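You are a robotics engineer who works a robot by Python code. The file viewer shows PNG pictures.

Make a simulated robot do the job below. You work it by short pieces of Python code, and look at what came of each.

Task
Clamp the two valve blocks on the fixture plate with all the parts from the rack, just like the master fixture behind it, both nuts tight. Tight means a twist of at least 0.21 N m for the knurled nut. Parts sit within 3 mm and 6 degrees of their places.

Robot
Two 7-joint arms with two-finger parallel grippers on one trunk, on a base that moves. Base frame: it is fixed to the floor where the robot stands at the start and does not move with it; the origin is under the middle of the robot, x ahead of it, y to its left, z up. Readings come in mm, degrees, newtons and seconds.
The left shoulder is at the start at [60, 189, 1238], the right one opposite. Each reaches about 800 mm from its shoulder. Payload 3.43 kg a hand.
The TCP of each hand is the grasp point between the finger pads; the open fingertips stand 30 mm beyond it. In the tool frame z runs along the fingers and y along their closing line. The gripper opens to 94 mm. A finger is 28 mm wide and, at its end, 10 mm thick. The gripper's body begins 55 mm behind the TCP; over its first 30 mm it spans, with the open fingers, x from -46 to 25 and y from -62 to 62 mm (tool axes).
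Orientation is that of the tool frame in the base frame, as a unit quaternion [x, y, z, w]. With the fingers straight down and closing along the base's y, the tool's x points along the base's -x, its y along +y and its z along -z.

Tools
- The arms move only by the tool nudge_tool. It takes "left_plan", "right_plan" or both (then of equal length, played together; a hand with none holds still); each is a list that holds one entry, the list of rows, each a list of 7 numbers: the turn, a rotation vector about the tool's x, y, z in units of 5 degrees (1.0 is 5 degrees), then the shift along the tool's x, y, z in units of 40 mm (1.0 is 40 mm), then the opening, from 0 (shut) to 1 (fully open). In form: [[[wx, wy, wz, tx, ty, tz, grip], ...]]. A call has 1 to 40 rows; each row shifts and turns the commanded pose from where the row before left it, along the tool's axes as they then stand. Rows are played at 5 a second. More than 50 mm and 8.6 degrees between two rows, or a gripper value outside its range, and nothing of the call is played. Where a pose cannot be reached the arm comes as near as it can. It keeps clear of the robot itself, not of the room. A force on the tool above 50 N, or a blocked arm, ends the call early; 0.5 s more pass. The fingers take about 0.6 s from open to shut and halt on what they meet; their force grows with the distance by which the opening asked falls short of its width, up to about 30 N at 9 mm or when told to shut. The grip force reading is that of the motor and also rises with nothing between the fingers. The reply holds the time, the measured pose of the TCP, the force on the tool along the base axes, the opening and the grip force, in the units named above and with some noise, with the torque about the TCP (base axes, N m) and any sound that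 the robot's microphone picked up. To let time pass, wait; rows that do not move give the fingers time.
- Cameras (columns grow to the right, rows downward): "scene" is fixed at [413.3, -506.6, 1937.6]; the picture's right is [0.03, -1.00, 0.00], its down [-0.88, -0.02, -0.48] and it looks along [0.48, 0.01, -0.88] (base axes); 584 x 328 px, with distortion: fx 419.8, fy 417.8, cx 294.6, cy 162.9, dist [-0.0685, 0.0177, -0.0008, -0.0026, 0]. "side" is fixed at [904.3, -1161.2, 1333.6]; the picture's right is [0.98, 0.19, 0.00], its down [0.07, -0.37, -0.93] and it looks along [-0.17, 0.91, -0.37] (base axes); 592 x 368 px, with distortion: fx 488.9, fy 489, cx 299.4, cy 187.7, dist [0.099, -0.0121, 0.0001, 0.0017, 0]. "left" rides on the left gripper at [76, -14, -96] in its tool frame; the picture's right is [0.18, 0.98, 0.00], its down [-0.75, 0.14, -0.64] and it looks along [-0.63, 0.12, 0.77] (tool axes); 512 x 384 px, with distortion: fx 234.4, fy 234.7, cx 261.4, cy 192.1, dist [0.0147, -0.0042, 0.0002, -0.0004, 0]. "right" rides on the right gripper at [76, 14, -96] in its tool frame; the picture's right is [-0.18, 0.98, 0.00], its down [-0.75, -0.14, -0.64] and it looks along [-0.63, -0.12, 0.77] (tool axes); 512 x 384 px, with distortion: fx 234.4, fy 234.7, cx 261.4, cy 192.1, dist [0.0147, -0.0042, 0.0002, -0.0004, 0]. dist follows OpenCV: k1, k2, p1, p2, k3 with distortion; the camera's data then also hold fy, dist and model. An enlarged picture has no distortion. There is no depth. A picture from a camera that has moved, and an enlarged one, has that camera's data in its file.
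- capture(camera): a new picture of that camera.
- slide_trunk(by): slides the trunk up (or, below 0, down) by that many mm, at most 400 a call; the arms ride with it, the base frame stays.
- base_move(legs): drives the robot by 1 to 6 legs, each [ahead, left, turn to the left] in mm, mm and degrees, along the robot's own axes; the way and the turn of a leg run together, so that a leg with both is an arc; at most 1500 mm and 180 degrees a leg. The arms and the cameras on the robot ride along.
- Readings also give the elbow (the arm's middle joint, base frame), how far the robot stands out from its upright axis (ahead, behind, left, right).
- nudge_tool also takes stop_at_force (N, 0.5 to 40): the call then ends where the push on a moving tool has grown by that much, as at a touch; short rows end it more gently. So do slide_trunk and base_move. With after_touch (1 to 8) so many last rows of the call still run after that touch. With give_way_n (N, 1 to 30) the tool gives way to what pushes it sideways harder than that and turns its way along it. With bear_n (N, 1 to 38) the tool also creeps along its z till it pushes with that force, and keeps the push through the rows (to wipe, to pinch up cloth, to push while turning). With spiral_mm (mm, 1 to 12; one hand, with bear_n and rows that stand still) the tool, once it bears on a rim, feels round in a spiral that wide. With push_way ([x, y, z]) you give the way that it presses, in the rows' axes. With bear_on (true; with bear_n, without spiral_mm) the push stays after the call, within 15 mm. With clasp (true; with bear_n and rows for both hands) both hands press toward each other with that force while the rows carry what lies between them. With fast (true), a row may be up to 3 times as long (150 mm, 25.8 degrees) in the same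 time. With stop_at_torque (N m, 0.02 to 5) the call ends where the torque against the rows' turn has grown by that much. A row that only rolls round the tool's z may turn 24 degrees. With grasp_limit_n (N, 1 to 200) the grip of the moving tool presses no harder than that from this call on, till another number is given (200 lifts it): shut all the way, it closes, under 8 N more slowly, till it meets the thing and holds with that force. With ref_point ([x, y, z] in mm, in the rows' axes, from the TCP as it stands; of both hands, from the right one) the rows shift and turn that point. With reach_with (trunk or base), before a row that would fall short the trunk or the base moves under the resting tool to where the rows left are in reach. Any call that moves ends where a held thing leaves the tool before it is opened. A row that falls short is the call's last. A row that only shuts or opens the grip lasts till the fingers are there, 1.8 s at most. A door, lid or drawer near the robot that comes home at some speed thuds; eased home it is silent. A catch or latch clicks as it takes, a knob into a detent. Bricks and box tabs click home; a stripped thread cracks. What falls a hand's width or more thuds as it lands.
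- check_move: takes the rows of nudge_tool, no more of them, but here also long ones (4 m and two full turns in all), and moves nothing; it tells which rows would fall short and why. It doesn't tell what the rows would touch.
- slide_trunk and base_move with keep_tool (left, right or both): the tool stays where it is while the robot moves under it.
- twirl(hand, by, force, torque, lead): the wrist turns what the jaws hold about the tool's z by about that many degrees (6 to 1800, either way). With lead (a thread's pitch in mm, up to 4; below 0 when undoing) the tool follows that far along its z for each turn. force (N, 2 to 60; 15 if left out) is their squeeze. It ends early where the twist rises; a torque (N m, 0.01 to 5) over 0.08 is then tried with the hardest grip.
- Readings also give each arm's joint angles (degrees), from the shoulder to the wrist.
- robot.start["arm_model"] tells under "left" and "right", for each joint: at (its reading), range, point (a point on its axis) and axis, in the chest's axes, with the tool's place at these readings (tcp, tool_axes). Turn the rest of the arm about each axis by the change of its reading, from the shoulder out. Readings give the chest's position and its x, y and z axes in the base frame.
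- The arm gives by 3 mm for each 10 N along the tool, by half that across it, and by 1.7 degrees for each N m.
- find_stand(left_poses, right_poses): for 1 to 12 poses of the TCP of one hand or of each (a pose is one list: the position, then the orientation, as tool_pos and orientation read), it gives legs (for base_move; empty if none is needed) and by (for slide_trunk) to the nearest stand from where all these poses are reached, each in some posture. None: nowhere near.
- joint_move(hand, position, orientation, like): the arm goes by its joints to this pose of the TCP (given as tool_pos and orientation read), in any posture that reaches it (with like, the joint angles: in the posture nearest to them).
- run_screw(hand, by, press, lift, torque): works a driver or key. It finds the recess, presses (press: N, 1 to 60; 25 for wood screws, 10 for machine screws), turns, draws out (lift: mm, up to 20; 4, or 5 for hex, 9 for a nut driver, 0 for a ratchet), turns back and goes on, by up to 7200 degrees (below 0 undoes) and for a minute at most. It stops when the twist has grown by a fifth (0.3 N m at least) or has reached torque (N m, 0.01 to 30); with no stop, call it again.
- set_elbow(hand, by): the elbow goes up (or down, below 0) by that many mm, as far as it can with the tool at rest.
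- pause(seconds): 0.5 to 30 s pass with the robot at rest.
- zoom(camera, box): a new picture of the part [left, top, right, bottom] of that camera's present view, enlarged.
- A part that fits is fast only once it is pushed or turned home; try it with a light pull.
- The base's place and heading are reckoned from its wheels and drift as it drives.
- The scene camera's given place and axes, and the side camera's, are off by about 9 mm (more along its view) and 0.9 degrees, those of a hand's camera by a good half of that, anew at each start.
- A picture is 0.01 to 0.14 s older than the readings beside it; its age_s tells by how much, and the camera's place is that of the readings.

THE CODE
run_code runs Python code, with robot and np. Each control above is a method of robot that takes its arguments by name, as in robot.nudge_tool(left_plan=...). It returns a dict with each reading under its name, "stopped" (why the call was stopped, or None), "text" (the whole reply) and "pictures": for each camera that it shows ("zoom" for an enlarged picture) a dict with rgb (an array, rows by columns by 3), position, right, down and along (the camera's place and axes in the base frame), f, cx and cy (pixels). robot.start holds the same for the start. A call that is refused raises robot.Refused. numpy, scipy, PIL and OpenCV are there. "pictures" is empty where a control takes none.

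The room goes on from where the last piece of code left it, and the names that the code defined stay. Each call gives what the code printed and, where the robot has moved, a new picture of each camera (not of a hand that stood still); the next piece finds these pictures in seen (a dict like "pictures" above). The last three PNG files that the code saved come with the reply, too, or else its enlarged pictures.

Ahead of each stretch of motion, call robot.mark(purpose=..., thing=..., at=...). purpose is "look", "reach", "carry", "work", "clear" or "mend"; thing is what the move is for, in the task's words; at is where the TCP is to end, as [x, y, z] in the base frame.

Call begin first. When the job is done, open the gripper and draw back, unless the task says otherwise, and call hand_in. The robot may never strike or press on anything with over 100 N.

Request:
begin()

```text
The code runs in /workdir/runs/start0.
clock: 0.0
left_tool_pos: [350.1, -7.0, 1204.2]
left_orientation: [0.001, 1.0, 0.001, -0.001]
left_force: [0.0, -0.2, -0.1]
left_wrist_torque: [0.0, 0.04, -0.01]
left_finger_gap: 94.2
left_grasp_force: 0.0
left_joint angles: [-34.0, 13.2, 0.8, 111.5, 0.0, 54.5, 34.0]
left_elbow: [149.2, 129.3, 1533.5]
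right_tool_pos: [295.6, -290.1, 1212.6]
right_orientation: [-0.001, 1.0, 0.0, -0.001]
right_force: [-0.5, -0.4, -1.0]
right_wrist_torque: [-0.02, -0.02, 0.04]
right_finger_gap: 94.2
right_grasp_force: 0.1
right_joint angles: [23.2, -5.7, 5.5, 127.4, 0.0, 52.8, -23.2]
right_elbow: [76.6, -196.3, 1555.7]
trunk travel left (down, up): [-810.0, 180.0]
robot x, y, heading: [1.4, -2.4, -0.1]
stands out: [403.0, 255.0, 279.0, 352.0]
chest position: [0.8, -1.1, 1237.1]
chest axes: [[1.0, 0.0, -0.0007], [0.0, 1.0, 0.0007], [0.0007, -0.0007, 1.0]]
at 0 s; pictures: scene, right, left, side
```

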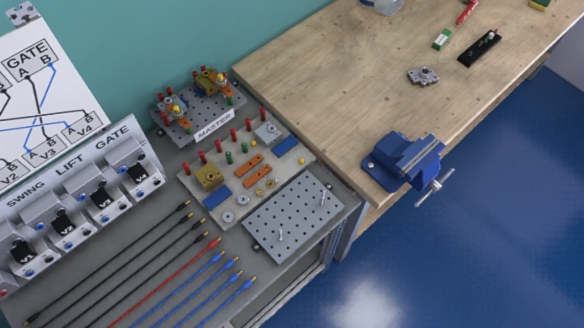

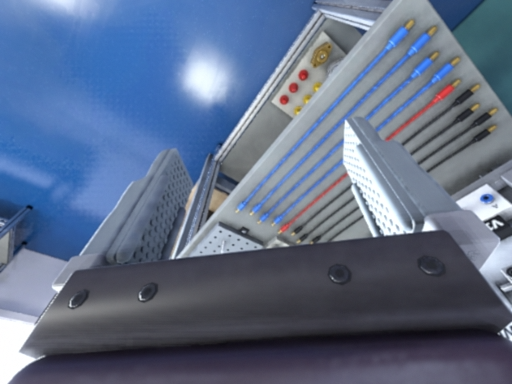

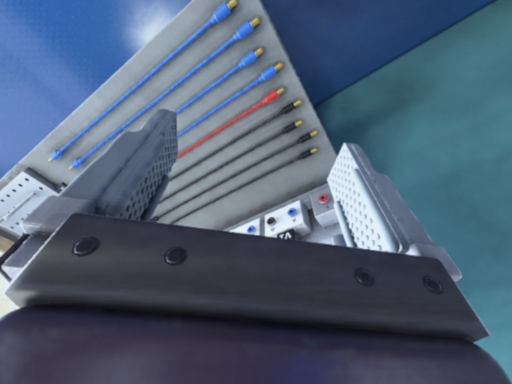

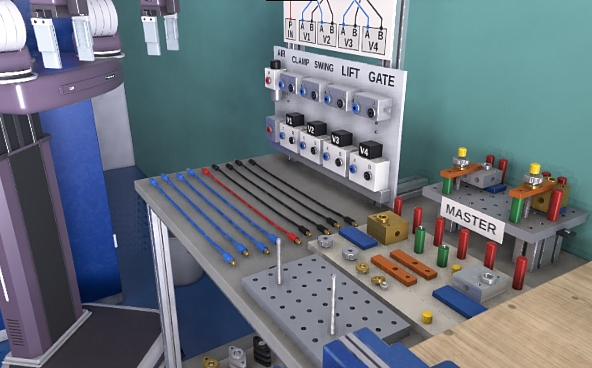

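```python
import numpy as np, cv2
from PIL import Image
print(robot.start.keys())
for k,v in robot.start.items():
    if k not in ('pictures','text'): print(k,v)
for k,p in robot.start['pictures'].items():
    print(k,{a:b for a,b in p.items() if a!='rgb'})
Z={}
def zoom(cam,box,name=None):
    r=robot.zoom(camera=cam,box=box)
    p=r['pictures']['zoom']
    if name:
        Z[name]=p
        Image.fromarray(p['rgb']).save(name+'.png')
    return p
p=zoom('scene',[140,50,260,160],'sc_master');print(p['rgb'].shape,{a:b for a,b in p.items() if a!='rgb'})
p=zoom('scene',[170,100,320,240],'sc_rack')
p=zoom('scene',[235,160,355,275],'sc_plate')
```

```text
dict_keys(['stopped', 'text', 'clock', 'left_tool_pos', 'left_orientation', 'left_force', 'left_wrist_torque', 'left_finger_gap', 'left_grasp_force', 'left_joint angles', 'left_elbow', 'right_tool_pos', 'right_orientation', 'right_force', 'right_wrist_torque', 'right_finger_gap', 'right_grasp_force', 'right_joint angles', 'right_elbow', 'trunk travel left (down, up)', 'robot x, y, heading', 'stands out', 'chest position', 'chest axes', 'pictures', 'arm_model'])
stopped None
clock 0.0
left_tool_pos [350.1, -7.0, 1204.2]
left_orientation [0.001, 1.0, 0.001, -0.001]
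left_force [0.0, -0.2, -0.1]
left_wrist_torque [0.0, 0.04, -0.01]
left_finger_gap 94.2
left_grasp_force 0.0
left_joint angles [-34.0, 13.2, 0.8, 111.5, 0.0, 54.5, 34.0]
left_elbow [149.2, 129.3, 1533.5]
right_tool_pos [295.6, -290.1, 1212.6]
right_orientation [-0.001, 1.0, 0.0, -0.001]
right_force [-0.5, -0.4, -1.0]
right_wrist_torque [-0.02, -0.02, 0.04]
right_finger_gap 94.2
right_grasp_force 0.1
right_joint angles [23.2, -5.7, 5.5, 127.4, 0.0, 52.8, -23.2]
right_elbow [76.6, -196.3, 1555.7]
trunk travel left (down, up) [-810.0, 180.0]
robot x, y, heading [1.4, -2.4, -0.1]
stands out [403.0, 255.0, 279.0, 352.0]
chest position [0.8, -1.1, 1237.1]
chest axes [[1.0, 0.0, -0.0007], [0.0, 1.0, 0.0007], [0.0007, -0.0007, 1.0]]
arm_model {'left': {'at': [-33.98, 13.25, 0.8, 111.5, -0.02, 54.45, 33.99], 'range': [[-129.0, 129.0], [-18.0, 155.0], [-26.0, 95.0], [2.0, 147.0], [-164.0, 164.0], [-115.0, 55.0], [-172.0, 172.0]], 'point': [[59.2, 189.6, -99.7], [59.1, 189.7, 0.3], [89.2, 169.5, 154.9], [148.9, 129.2, 300.6], [224.1, 78.6, 278.6], [348.3, -5.1, 171.8], [348.3, -5.2, 101.8]], 'axis': [[-0.0007, 0.0007, 1.0], [0.5589, 0.8292, -0.0002], [0.5589, 0.8292, -0.0002], [0.5589, 0.8292, -0.0002], [-0.6752, 0.4552, 0.5805], [0.5591, 0.8291, 0.0001], [-0.001, 0.0005, 1.0]], 'slides': [False, False, False, False, False, False, False], 'tcp': [348.5, -5.2, -33.2], 'tool_axes': [[-1.0, 0.0, -0.001], [0.0, 1.0, -0.0005], [0.001, -0.0005, -1.0]]}, 'right': {'at': [23.18, -5.67, 5.5, 127.4, 0.0, 52.77, -23.19], 'range': [[-129.0, 129.0], [-18.0, 155.0], [-26.0, 95.0], [2.0, 147.0], [-164.0, 164.0], [-115.0, 55.0], [-172.0, 172.0]], 'point': [[59.2, -188.0, -99.4], [59.1, -188.0, 0.6], [44.6, -181.7, 158.5], [76.0, -195.1, 317.4], [158.6, -230.5, 292.7], [293.3, -288.2, 181.6], [293.4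, -288.2, 111.6]], 'axis': [[0.0007, -0.0007, -1.0], [0.3937, 0.9192, -0.0004], [0.3937, 0.9192, -0.0004], [0.3937, 0.9192, -0.0004], [0.7323, -0.3139, -0.6044], [0.3937, 0.9192, -0.0003], [0.0006, -0.0006, -1.0]], 'slides': [False, False, False, False, False, False, False], 'tcp': [293.4, -288.3, -23.4], 'tool_axes': [[-1.0, 0.0, -0.0006], [0.0, 1.0, -0.0006], [0.0006, -0.0006, -1.0]]}}
scene {'position': array([ 413.3, -506.6, 1937.6]), 'right': array([ 0.0256, -0.9997,  0.    ]), 'down': array([-0.8793, -0.0225, -0.4758]), 'along': array([ 0.4756,  0.0122, -0.8796]), 'f': 419.8, 'cx': 294.6, 'cy': 162.9, 'fy': 417.8, 'dist': array([-0.0685,  0.0177, -0.0008, -0.0026,  0.    ]), 'model': 'radial', 'age_s': 0.083}
right {'position': array([ 218.4, -277.1, 1308.8]), 'right': array([1.833e-01, 9.831e-01, 9.000e-04]), 'down': array([ 0.7545, -0.1412,  0.6409]), 'along': array([ 0.6302, -0.1168, -0.7676]), 'f': 234.4, 'cx': 261.4, 'cy': 192.1, 'fy': 234.7, 'dist': array([ 0.0147, -0.0042,  0.0002, -0.0004,  0.    ]), 'model': 'radial', 'age_s': 0.096}
left {'position': array([ 272.3,  -20.7, 1299. ]), 'right': array([-1.825e-01,  9.832e-01,  2.000e-04]), 'down': array([0.7539, 0.1399, 0.642 ]), 'along': array([ 0.6312,  0.1173, -0.7668]), 'f': 234.4, 'cx': 261.4, 'cy': 192.1, 'fy': 234.7, 'dist': array([ 0.0147, -0.0042,  0.0002, -0.0004,  0.    ]), 'model': 'radial', 'age_s': 0.069}
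side {'position': array([  904.3, -1161.2,  1333.6]), 'right': array([0.9821, 0.1884, 0.    ]), 'down': array([ 0.0704, -0.3672, -0.9275]), 'along': array([-0.1747,  0.9109, -0.3739]), 'f': 488.9, 'cx': 299.4, 'cy': 187.7, 'fy': 489.0, 'dist': array([ 0.099 , -0.0121,  0.0001,  0.0017,  0.    ]), 'model': 'radial', 'age_s': 0.087}
(327, 584, 3) {'position': array([ 413.3, -506.6, 1937.6]), 'right': array([ 0.0256, -0.9997,  0.    ]), 'down': array([-0.8793, -0.0225, -0.4758]), 'along': array([ 0.4756,  0.0122, -0.8796]), 'f': 1229.9, 'cx': 571.4, 'cy': 335.8, 'age_s': 0.083}
at 0 s; pictures: sc_master.png, sc_rack.png, sc_plate.png
```

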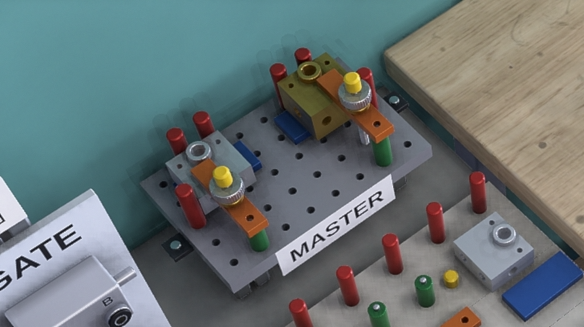

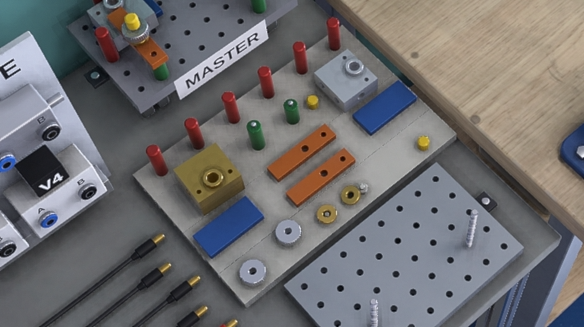

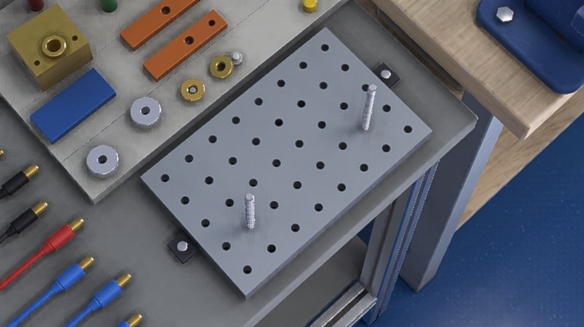

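```python
p=zoom('side',[415,135,592,260],'sd_master');print(p['rgb'].shape,p['f'])
p=zoom('side',[430,140,525,200],'sd_m1')
p=zoom('side',[495,155,590,230],'sd_m2')
```

```text
(373, 592, 3) 1471.0
at 0 s; pictures: sd_master.png, sd_m1.png, sd_m2.png
```

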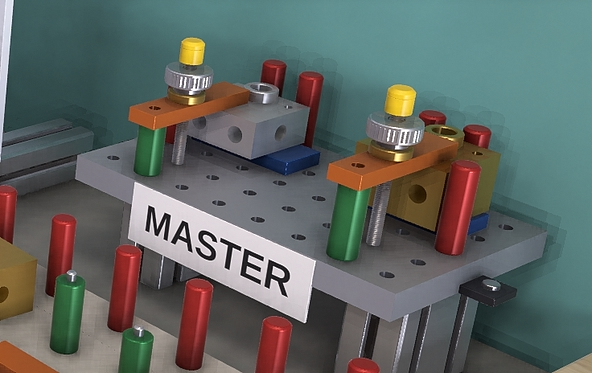

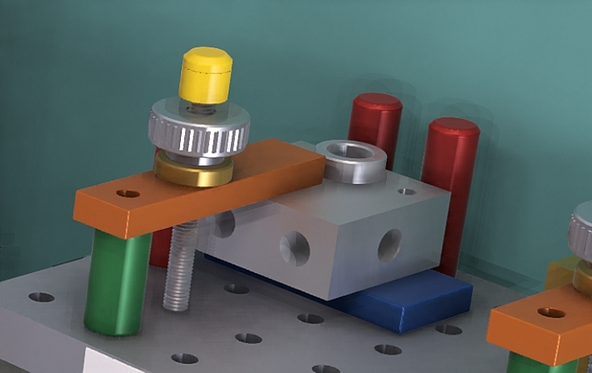

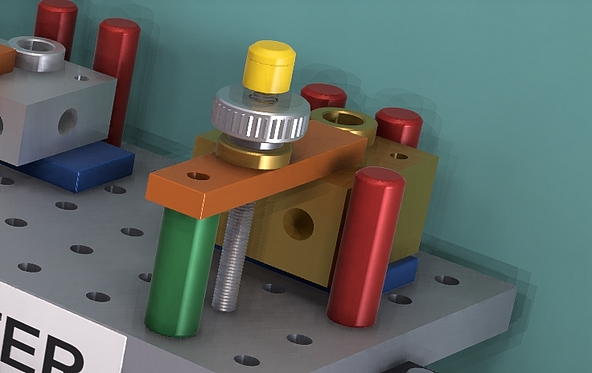

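```python
p=zoom('side',[300,190,420,300],'sd_r1')
p=zoom('side',[400,200,550,330],'sd_r2')
p=zoom('side',[235,225,420,350],'sd_plate')
```

```text
at 0 s; pictures: sd_r1.png, sd_r2.png, sd_plate.png
```

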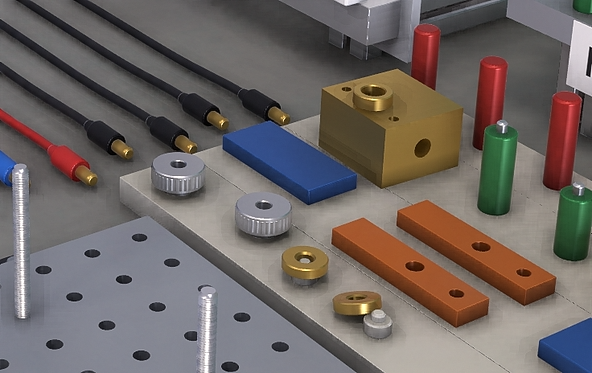

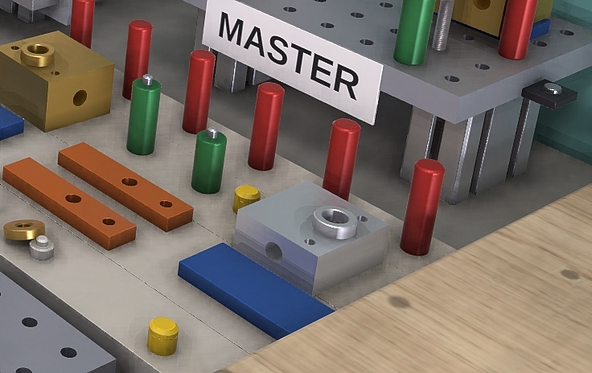

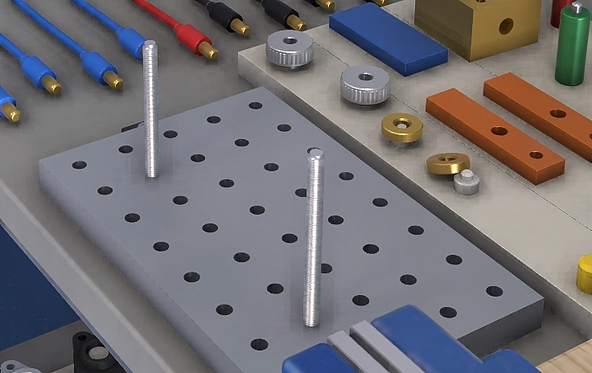

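```python
p=zoom('scene',[145,82,205,148],'sc_m1')
p=zoom('scene',[185,60,245,120],'sc_m2')
p=zoom('scene',[215,170,285,230],'sc_r1')
```

```text
at 0 s; pictures: sc_m1.png, sc_m2.png, sc_r1.png
```

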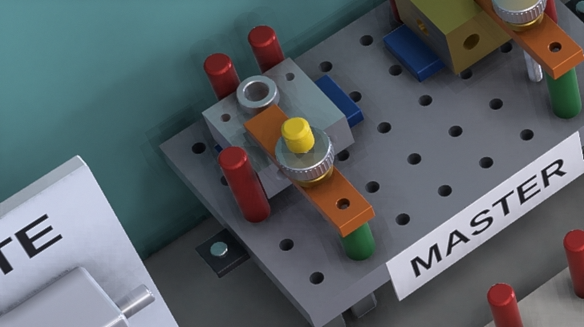

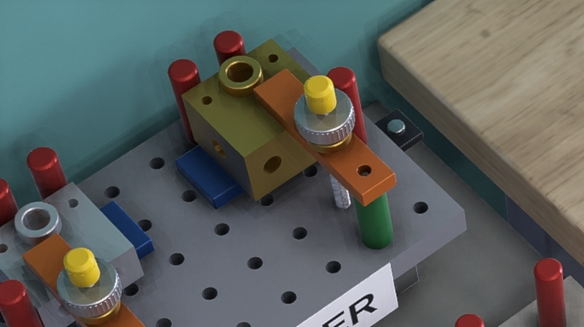

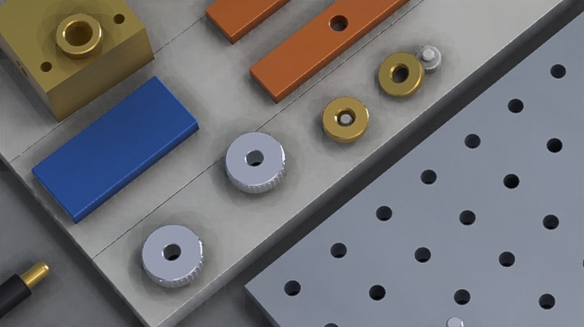

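```python
import time, pickle, os
SZ={'scene':(584,328),'side':(592,368),'left':(512,384),'right':(512,384)}
def mosaic(cam,box,s=6,rep=1):
    W,H=SZ[cam]; tw,th=W/s,H/s
    l,t,r,b=box
    nx=max(1,int(np.ceil((r-l-tw)/(tw*0.85)))+1); ny=max(1,int(np.ceil((b-t-th)/(th*0.85)))+1)
    tiles=[]
    for y in (np.linspace(t,b-th,ny) if ny>1 else [(t+b-th)/2]):
        for x in (np.linspace(l,r-tw,nx) if nx>1 else [(l+r-tw)/2]):
            x=min(max(x,0),W-tw); y=min(max(y,0),H-th)
            for k in range(rep):
                p=robot.zoom(camera=cam,box=[float(x),float(y),float(x+tw),float(y+th)])['pictures']['zoom']
                tiles.append(p)
    f=float(np.median([p['f'] for p in tiles]))
    xs=[];ys=[]
    for p in tiles:
        h,w=p['rgb'].shape[:2]; k=f/p['f']
        xs+=[(0-p['cx'])*k,(w-1-p['cx'])*k]; ys+=[(0-p['cy'])*k,(h-1-p['cy'])*k]
    cx=-np.floor(min(xs)); cy=-np.floor(min(ys)); Wm=int(max(xs)+cx)+1; Hm=int(max(ys)+cy)+1
    acc=np.zeros((Hm,Wm,3)); wt=np.zeros((Hm,Wm))
    for p in tiles:
        h,w=p['rgb'].shape[:2]; k=f/p['f']
        M=np.array([[k,0,cx-k*p['cx']],[0,k,cy-k*p['cy']]])
        yy,xx=np.mgrid[0:h,0:w]; ww=np.minimum(np.minimum(xx,w-1-xx),np.minimum(yy,h-1-yy)).astype(np.float32).clip(0,30)+0.01
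        a=cv2.warpAffine(p['rgb'].astype(np.float32),M,(Wm,Hm),flags=cv2.INTER_CUBIC,borderMode=cv2.BORDER_REPLICATE)
        w2=cv2.warpAffine(ww,M,(Wm,Hm))
        acc+=a*w2[...,None]; wt+=w2
    img=(acc/np.maximum(wt,1e-6)[...,None]).clip(0,255).astype(np.uint8)
    q={k:v for k,v in tiles[0].items() if k!='rgb'}; q.update(rgb=img,f=f,cx=cx,cy=cy)
    return q
t=time.time()
SC=mosaic('scene',[140,55,355,275]); print(time.time()-t,SC['rgb'].shape,SC['f'],SC['cx'],SC['cy'])
SD=mosaic('side',[235,135,592,368]); print(time.time()-t,SD['rgb'].shape,SD['f'],SD['cx'],SD['cy'])
Image.fromarray(SC['rgb']).save('SC.png');Image.fromarray(SD['rgb']).save('SD.png')
print(os.getcwd())
```

```text
9.330374956130981 (1320, 1291, 3) 2476.9 927.0 647.0
29.485529899597168 (1417, 2130, 3) 2986.2 393.0 325.0
/workdir/runs/start0
at 0 s; pictures: SC.png
```

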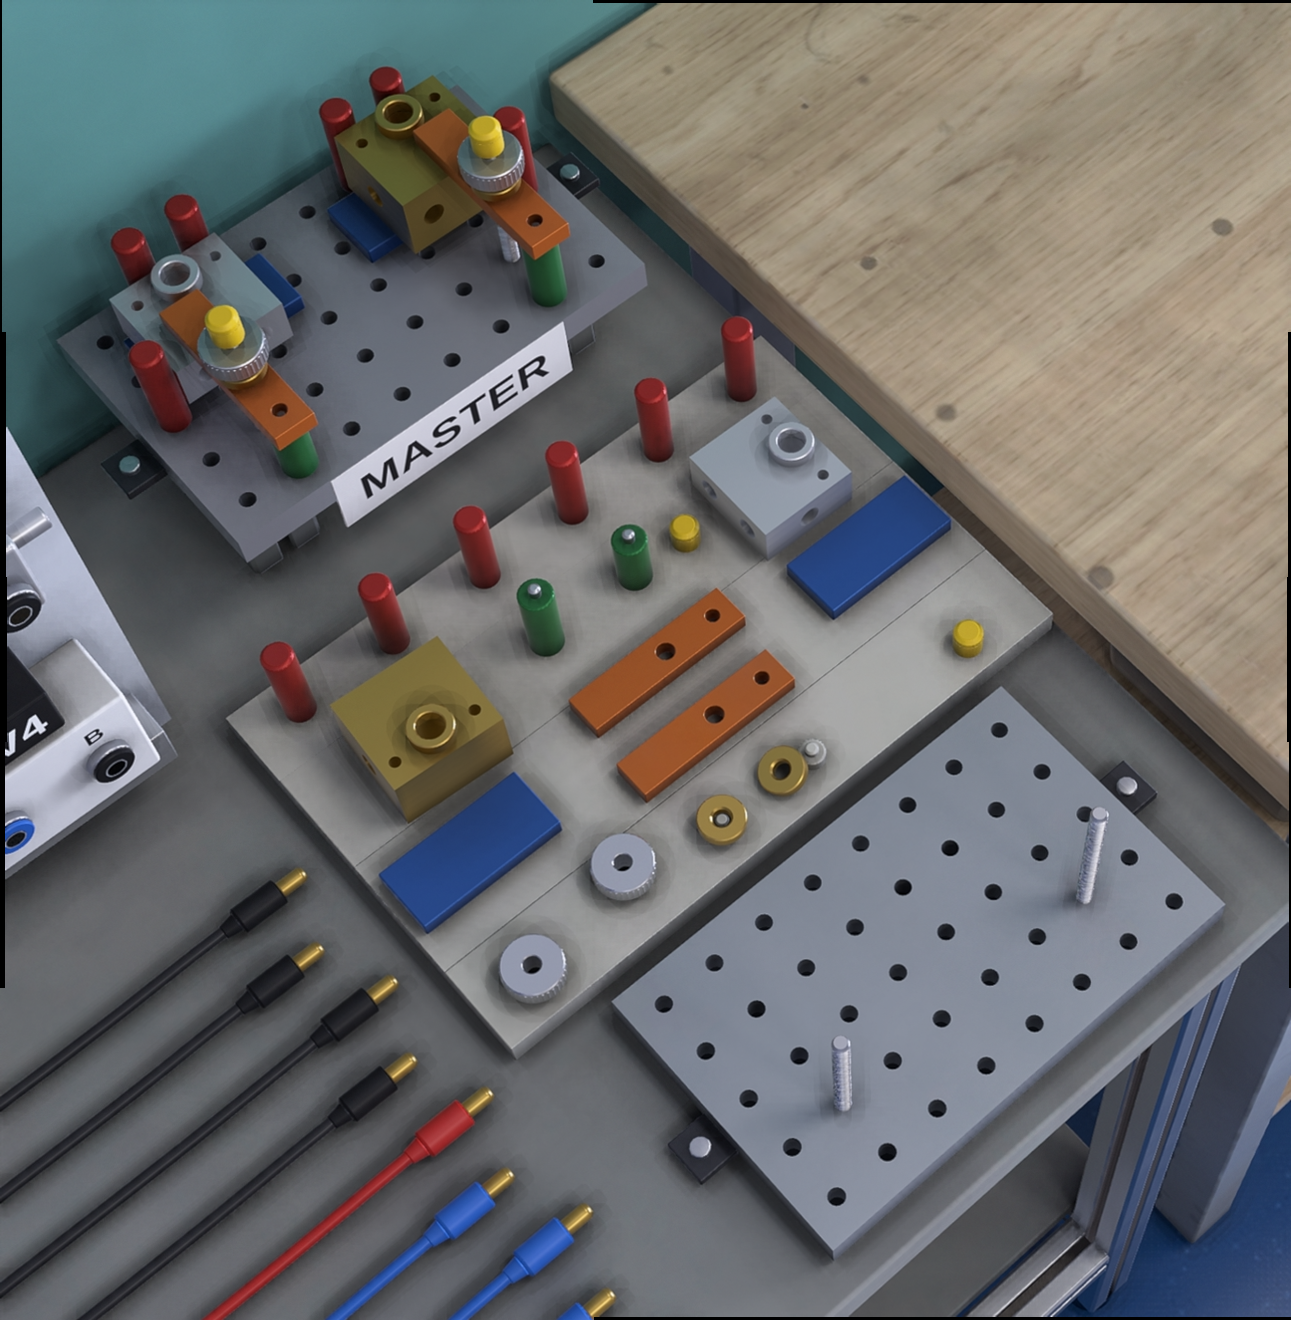

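View /workdir/runs/start0/SD.png

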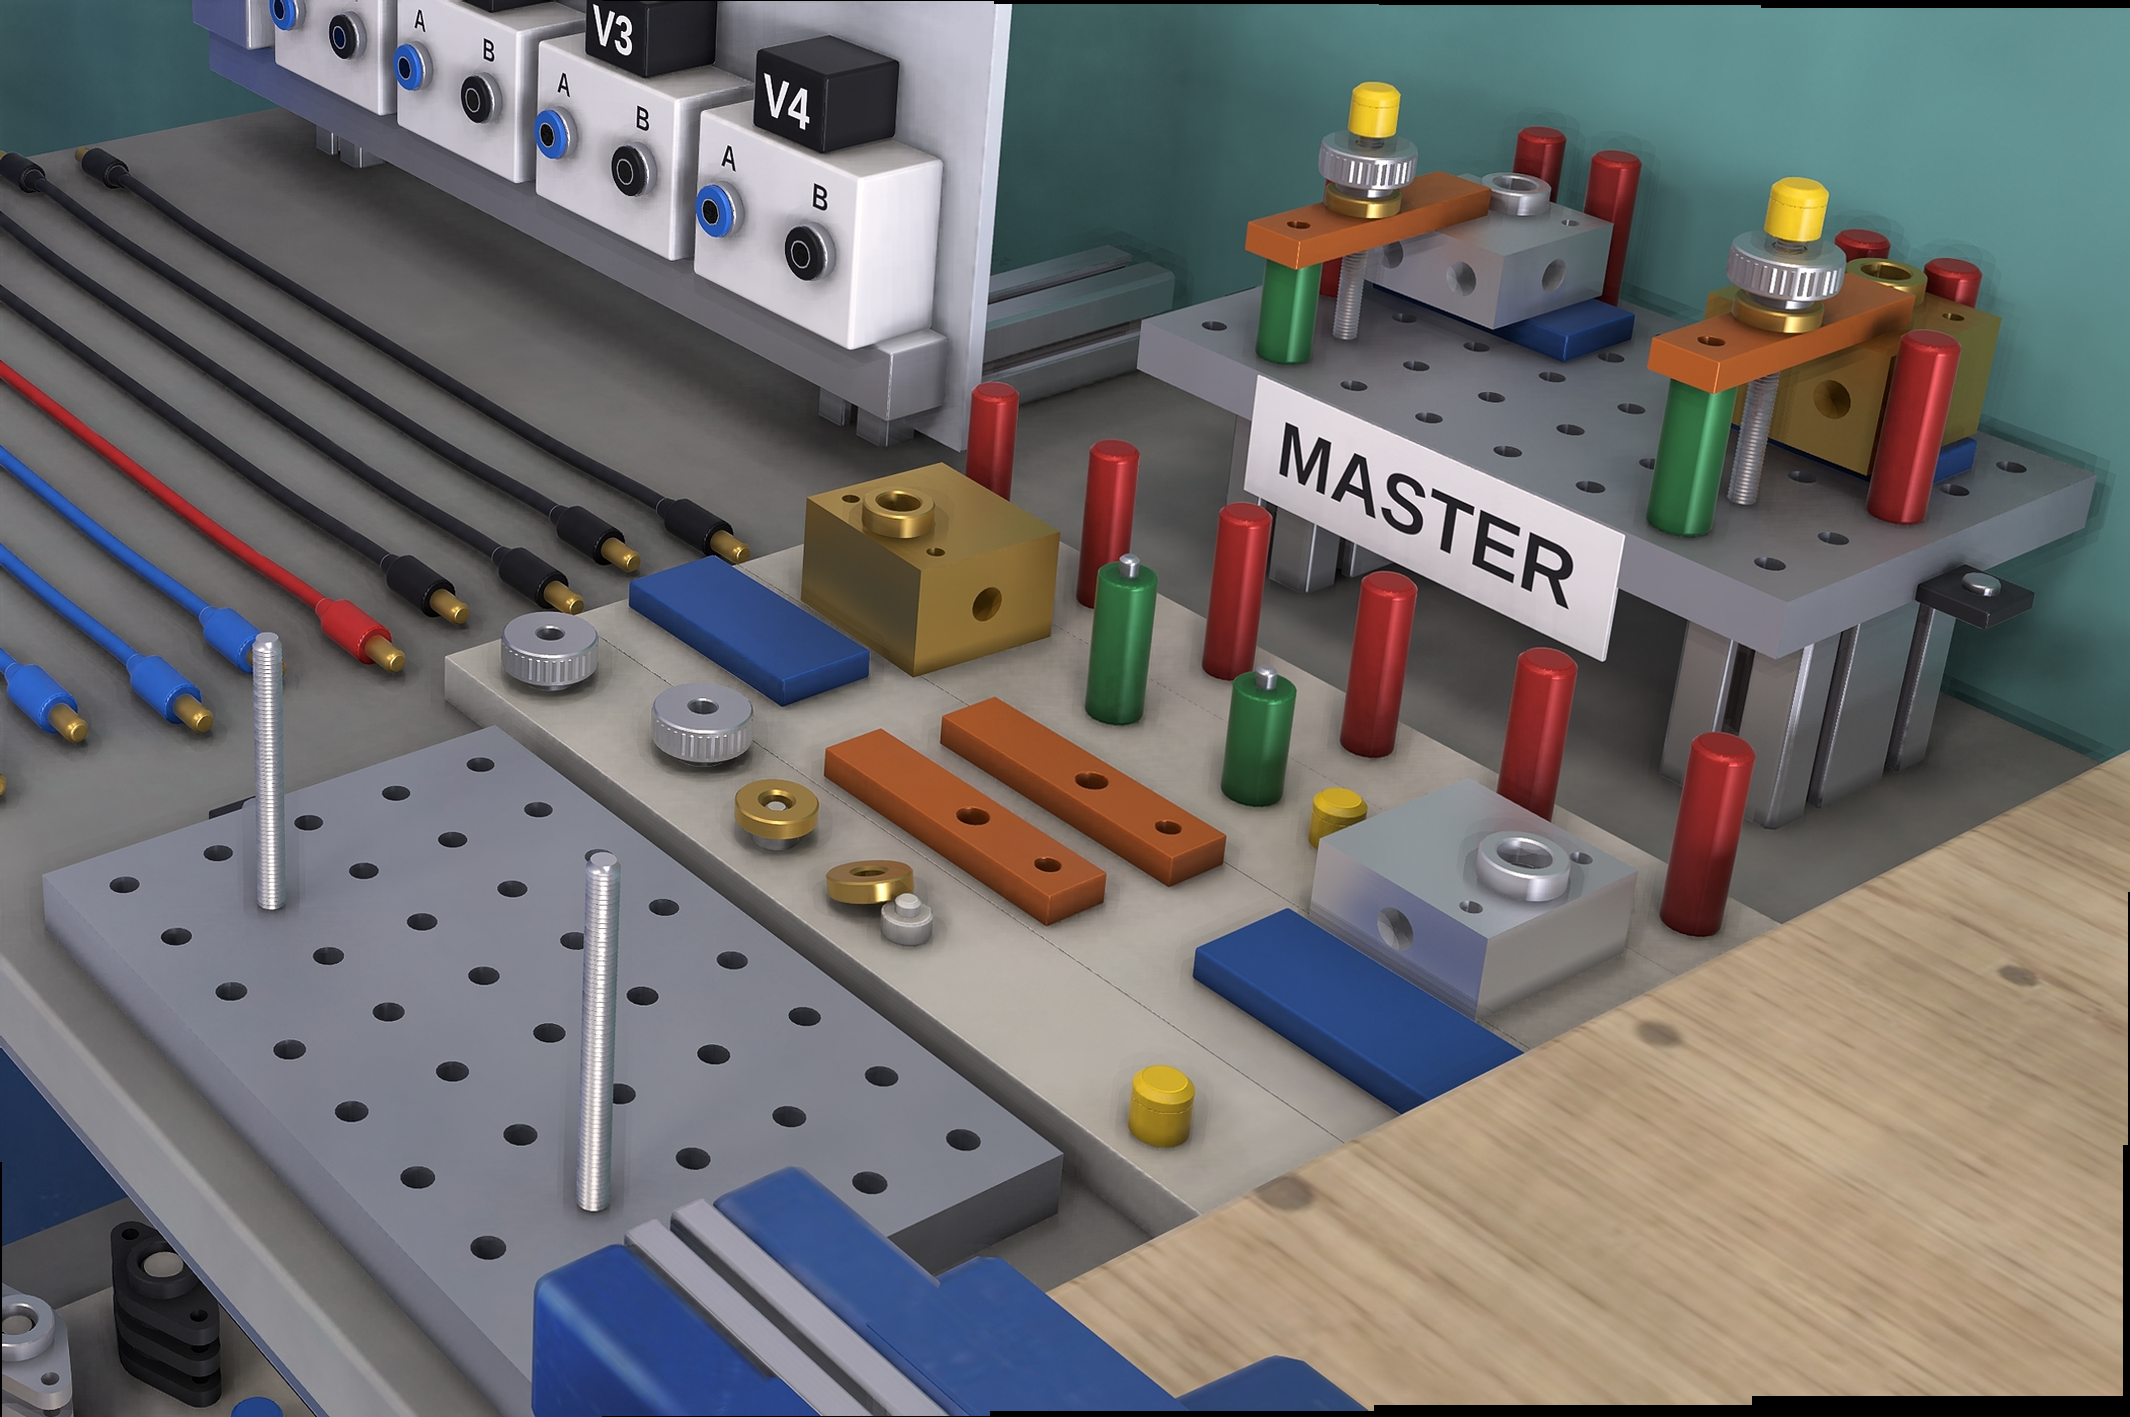

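```python
from scipy.optimize import least_squares
from scipy.spatial.transform import Rotation as Rot
pickle.dump((SC,SD),open('mos.pkl','wb'))
def camR(p):
    R=np.array([p['right'],p['down'],p['along']]).T
    U,_,Vt=np.linalg.svd(R); return U@Vt
def ray(p,uv):
    d=camR(p)@np.array([(uv[0]-p['cx'])/p['f'],(uv[1]-p['cy'])/p['f'],1.]); return d/np.linalg.norm(d)
def proj(p,X):
    X=np.atleast_2d(np.array(X,float)); c=(X-np.array(p['position']))@camR(p)
    return np.c_[p['f']*c[:,0]/c[:,2]+p['cx'],p['f']*c[:,1]/c[:,2]+p['cy']]
def onz(p,uv,z):
    d=ray(p,uv); o=np.array(p['position']); return o+d*(z-o[2])/d[2]
def tri(*obs):
    A=np.zeros((3,3));b=np.zeros(3)
    for p,uv in obs:
        d=ray(p,uv); M=np.eye(3)-np.outer(d,d); A+=M; b+=M@np.array(p['position'])
    X=np.linalg.solve(A,b)
    e=max(np.linalg.norm(np.cross(X-np.array(p['position']),ray(p,uv))) for p,uv in obs)
    return X,e
def edge_ell(img,c,rmax,rmin=3,n=48,sign=1):
    g=cv2.GaussianBlur(img.astype(np.float32).mean(2),(0,0),0.8)
    from scipy.ndimage import map_coordinates as mc
    c=np.array(c,float)
    for it in range(2):
        pts=[]
        for a in np.linspace(0,2*np.pi,n,endpoint=False):
            r=np.arange(rmin,rmax,0.2); v=mc(g,[c[1]+r*np.sin(a),c[0]+r*np.cos(a)],order=1)
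            dv=sign*np.convolve(np.gradient(v),np.ones(5)/5,'same'); k=np.argmax(dv)
            pts.append([c[0]+r[k]*np.cos(a),c[1]+r[k]*np.sin(a)])
        pts=np.array(pts,np.float32); e=cv2.fitEllipse(pts); c=np.array(e[0])
    th=np.radians(e[2]); q=(pts-c)@np.array([[np.cos(th),-np.sin(th)],[np.sin(th),np.cos(th)]])
    res=(np.hypot(q[:,0]/(e[1][0]/2),q[:,1]/(e[1][1]/2))-1)*np.mean(e[1])/2
    return c,e[1],res.std()
scH={4:[(663,1003),(714,962),(763,922),(812,882),(860,843),(907,804),(953,767),(999,730)],
3:[(705,1050),(756,1008),(806,967),(855,927),(903,887),(950,848),(996,809),(1042,771)],
2:[(748,1098),(799,1055),(849,1013),(898,972),(946,931),(993,891),(1039,852),None],
1:[(792,1147),None,(892,1060),(941,1018),(990,977),(1037,936),None,(1129,857)],
0:[(836,1196),(887,1152),(937,1108),(986,1065),(1034,1023),(1082,982),(1128,941),(1174,901)]}
sdH={4:[(480,764),(538,809),None,(663,907),(732,960),(804,1016),(881,1076),(963,1139)],
3:[(395,793),(452,839),(512,888),None,(642,995),(713,1054),(789,1116),(869,1182)],
2:[(308,822),(363,870),(422,921),(483,975),(549,1032),None,(692,1158)],
1:[(218,852),None,(328,955),(388,1011),(452,1071),(520,1134)],
0:[(124,884),(176,936),(231,991),(289,1049),(351,1111),(417,1177),(488,1247)]}
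def refine(img,H,rmax):
    out={}
    for j,row in H.items():
        for i,c in enumerate(row):
            if c is None: continue
            cc,ax,r=edge_ell(img,c,rmax); out[(i,j)]=cc
            if r>0.4: print('res',i,j,r)
    return out
scP=refine(SC['rgb'],scH,14); sdP=refine(SD['rgb'],sdH,22)
pts={k:tri((SC,scP[k]),(SD,sdP[k])) for k in scP if k in sdP}
for k in [(0,0),(0,4),(7,4),(6,0)]: print(k,pts[k])
print(np.linalg.norm(pts[(7,4)][0]-pts[(0,4)][0])/7,np.linalg.norm(pts[(0,0)][0]-pts[(0,4)][0])/4)
```

```text
(0, 0) (array([ 704.12222726, -464.35023721,  877.19627003]), np.float64(11.018505574124978))
(0, 4) (array([ 790.62485617, -381.524114  ,  877.74526096]), np.float64(9.810559503596613))
(7, 4) (array([ 935.71653641, -529.98424478,  871.90617403]), np.float64(8.944557623559687))
(6, 0) (array([ 827.72508452, -591.91402089,  872.39052097]), np.float64(10.500498041616538))
29.66689250721534 29.940746572539403
at 0 s; pictures: none, as the robot has not moved
```

```python
def Rz(a):
    a=np.radians(a); return np.array([[np.cos(a),-np.sin(a),0],[np.sin(a),np.cos(a),0],[0,0,1]])
def mkcam(p,pos,R):
    q=dict(p); q.update(position=np.array(pos),right=R[:,0],down=R[:,1],along=R[:,2]); return q
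def toF(p,pl):
    R=Rz(pl[3]); return mkcam(p,R.T@(np.array(p['position'])-pl[:3]),R.T@camR(p))
def pert(p,d): return mkcam(p,np.array(p['position'])+d[:3],Rot.from_rotvec(np.radians(d[3:6])).as_matrix()@camR(p))
def res(x):
    pl=x[:4]; r=[]
    for p,P,d in ((SC,scP,x[4:10]),(SD,sdP,x[10:16])):
        q=toF(pert(p,d),pl)
        X=np.array([[k[0]*30,k[1]*30,0] for k in P]); r+=list(((proj(q,X)-np.array(list(P.values())))/0.3).ravel())
        r+=list(d[:3]/6)+list(d[3:]/0.55)
    return np.array(r)
s=least_squares(res,np.r_[704,-464,876,-45.5,np.zeros(12)])
print(np.round(s.x,2),np.sqrt(np.mean(s.fun**2))*0.3)
print(np.sqrt(np.diag(np.linalg.inv(s.jac.T@s.jac))).round(2))
PL0=s.x[:4].copy()
cSC=toF(pert(SC,s.x[4:10]),PL0); cSD=toF(pert(SD,s.x[10:16]),PL0)
np.set_printoptions(precision=2,suppress=True,linewidth=150)
print(cSC['position'],cSD['position'])
def T(name,a,b):
    X,e=tri((cSC,a),(cSD,b)); print(name,X,round(e,2)); return X
T('studL top',(841,1043),(267,638));T('studR top',(1099,814),(602,859))
T('plate c far-left',(612,1001),(496,726));T('plate far-right',(1002,687),(1062,1156));T('plate near-left',(834,1249),(44,875))
T('rack c near-left',(516,1046),(446,657))
for i,(a,b) in enumerate([((279,656),(995,391)),((376,586),(1114,450)),((470,519),(1245,513)),((562,454),(1389,583)),((650,390),(1547,660)),((737,329),(1723,746))]): T('pin%d'%i,a,b)
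T('green tall tip',(534,589),(1130,558));T('green short tip',(628,535),(1266,672))
T('nut1',(532,964),(549,633));T('nut2',(623,862),(702,706));T('w1',(722,818),(776,799));T('w2',(782,769),(868,873));T('peg',(813,749),(908,900))
T('cap1',(684,526),(1339,800));T('cap2',(968,632),(1164,1079))
T('strapA h',(665,651),(1090,780));T('strapA h2',(712,615),(1167,827));T('strapB h',(715,714),(973,815));T('strapB h2',(762,678),(1047,864))
print('master')
T('m capL',(224,318),(1376,91));T('m capR',(484,128),(1799,190))
T('m pin',(128,240),(1541,134));T('m pin',(181,207),(1616,159));T('m pin',(336,110),(1863,238));T('m pin',(386,78),(1952,268));T('m pin',(509,118),(1931,342))
T('m strapL h',(280,410),(1297,225));T('m strapR h',(535,220),(1711,342))
T('m hole',(247,499),(1214,325));T('m hole',(597,261),(1770,563))
```

```text
[ 7.0816e+02 -4.7733e+02  8.6553e+02 -4.6800e+01 -7.8900e+00  4.6000e-01
  5.1900e+00 -8.9000e-01  1.6000e-01 -4.4000e-01  7.8900e+00 -4.6000e-01
 -5.1900e+00 -5.2000e-01 -1.1000e-01 -2.8000e-01] 0.09650024811785397
[4.8  4.34 4.28 0.33 4.68 4.55 4.28 0.09 0.09 0.33 4.68 4.55 4.28 0.02
 0.02 0.33]
[-186.24 -240.41 1077.25] [ 638.53 -319.72  462.88]
studL top [30.22 29.6  82.76] 0.38
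studR top [179.73  29.6   94.86] 0.23
plate c far-left [-16.55 136.96  -0.38] 0.16
plate far-right [227.13 136.37  -0.57] 0.07
plate near-left [-16.13 -16.89   0.11] 0.11
rack c near-left [-62.38 149.23  -1.2 ] 0.05
pin0 [-34.19 353.83  53.67] 0.21
pin1 [ 21.58 354.12  53.45] 0.1
pin2 [ 77.27 354.34  53.5 ] 0.03
pin3 [133.28 354.29  53.49] 0.14
pin4 [188.97 354.78  53.44] 0.1
pin5 [245.06 354.56  53.41] 0.02
green tall tip [ 77.1  304.76  51.23] 0.27
green short tip [132.97 304.93  38.24] 0.01
nut1 [-34.85 169.76  14.05] 0.07
nut2 [ 27.57 181.54  14.17] 0.07
w1 [ 77.02 169.44  11.25] 0.28
w2 [115.61 171.2    7.09] 0.14
peg [133.39 169.27   8.62] 0.36
cap1 [165.06 303.93  12.19] 0.19
cap2 [230.56 165.36  12.4 ] 0.34
strapA h [114.15 257.2    8.08] 0.22
strapA h2 [144.2  257.46   7.92] 0.23
strapB h [110.35 214.67   8.35] 0.05
strapB h2 [140.04 214.68   8.05] 0.09
master
m capL [ 30.91 448.7  161.95] 0.01
m capR [179.92 449.95 173.07] 0.21
m pin [ 30.18 539.51 130.45] 0.24
m pin [ 60.08 539.77 130.06] 0.15
m pin [150.19 539.47 130.42] 0.05
m pin [180.16 539.3  130.48] 0.33
m pin [210.33 479.8  130.04] 0.16
m strapL h [ 30.15 419.4  121.19] 0.13
m strapR h [180.28 420.02 132.97] 0.21
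m hole [ -0.11 420.17  75.19] 0.06
m hole [210.23 419.89  75.25] 0.0
at 0 s; pictures: none, as the robot has not moved
```

```python
def crop(p,box,k=3,name='crop.png',lines=(),pts=(),grid=True,gamma=1.0):
    l,t,r,b=[int(v) for v in box]
    l=max(l,0);t=max(t,0)
    im=p['rgb'][t:b,l:r]
    if gamma!=1: im=(255*(im/255.)**gamma).astype(np.uint8)
    im=cv2.resize(im,None,fx=k,fy=k,interpolation=cv2.INTER_CUBIC).copy()
    def tp(uv): return (int(round(((uv[0]-l+0.5)*k-0.5)*16)),int(round(((uv[1]-t+0.5)*k-0.5)*16)))
    if grid:
        st=20 if k>=2.5 else 50
        for x in range((l//st+1)*st,r,st):
            X=int((x-l+0.5)*k); cv2.line(im,(X,0),(X,8),(255,255,0),1); cv2.putText(im,str(x),(X-14,20),0,0.35,(255,255,0),1)
        for y in range((t//st+1)*st,b,st):
            Y=int((y-t+0.5)*k); cv2.line(im,(0,Y),(8,Y),(255,255,0),1); cv2.putText(im,str(y),(10,Y+4),0,0.35,(255,255,0),1)
    for L in lines:
        col=(0,255,0)
        if isinstance(L,tuple): L,col=L
        uv=proj(p,L)
        for a,c in zip(uv[:-1],uv[1:]): cv2.line(im,tp(a),tp(c),col,1,cv2.LINE_AA,4)
    for X in pts:
        uv=proj(p,X)[0]; cv2.circle(im,tp(uv),32,(255,0,255),1,cv2.LINE_AA,4)
    if name: Image.fromarray(im).save(name)
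    return im
crop(cSC,[50,180,350,500],4,'a.png',gamma=0.75);crop(cSC,[300,50,620,330],4,'b.png',gamma=0.75);crop(cSD,[1220,60,1680,400],3,'c.png',gamma=0.75)
```

```text
at 0 s; pictures: a.png, b.png, c.png
```

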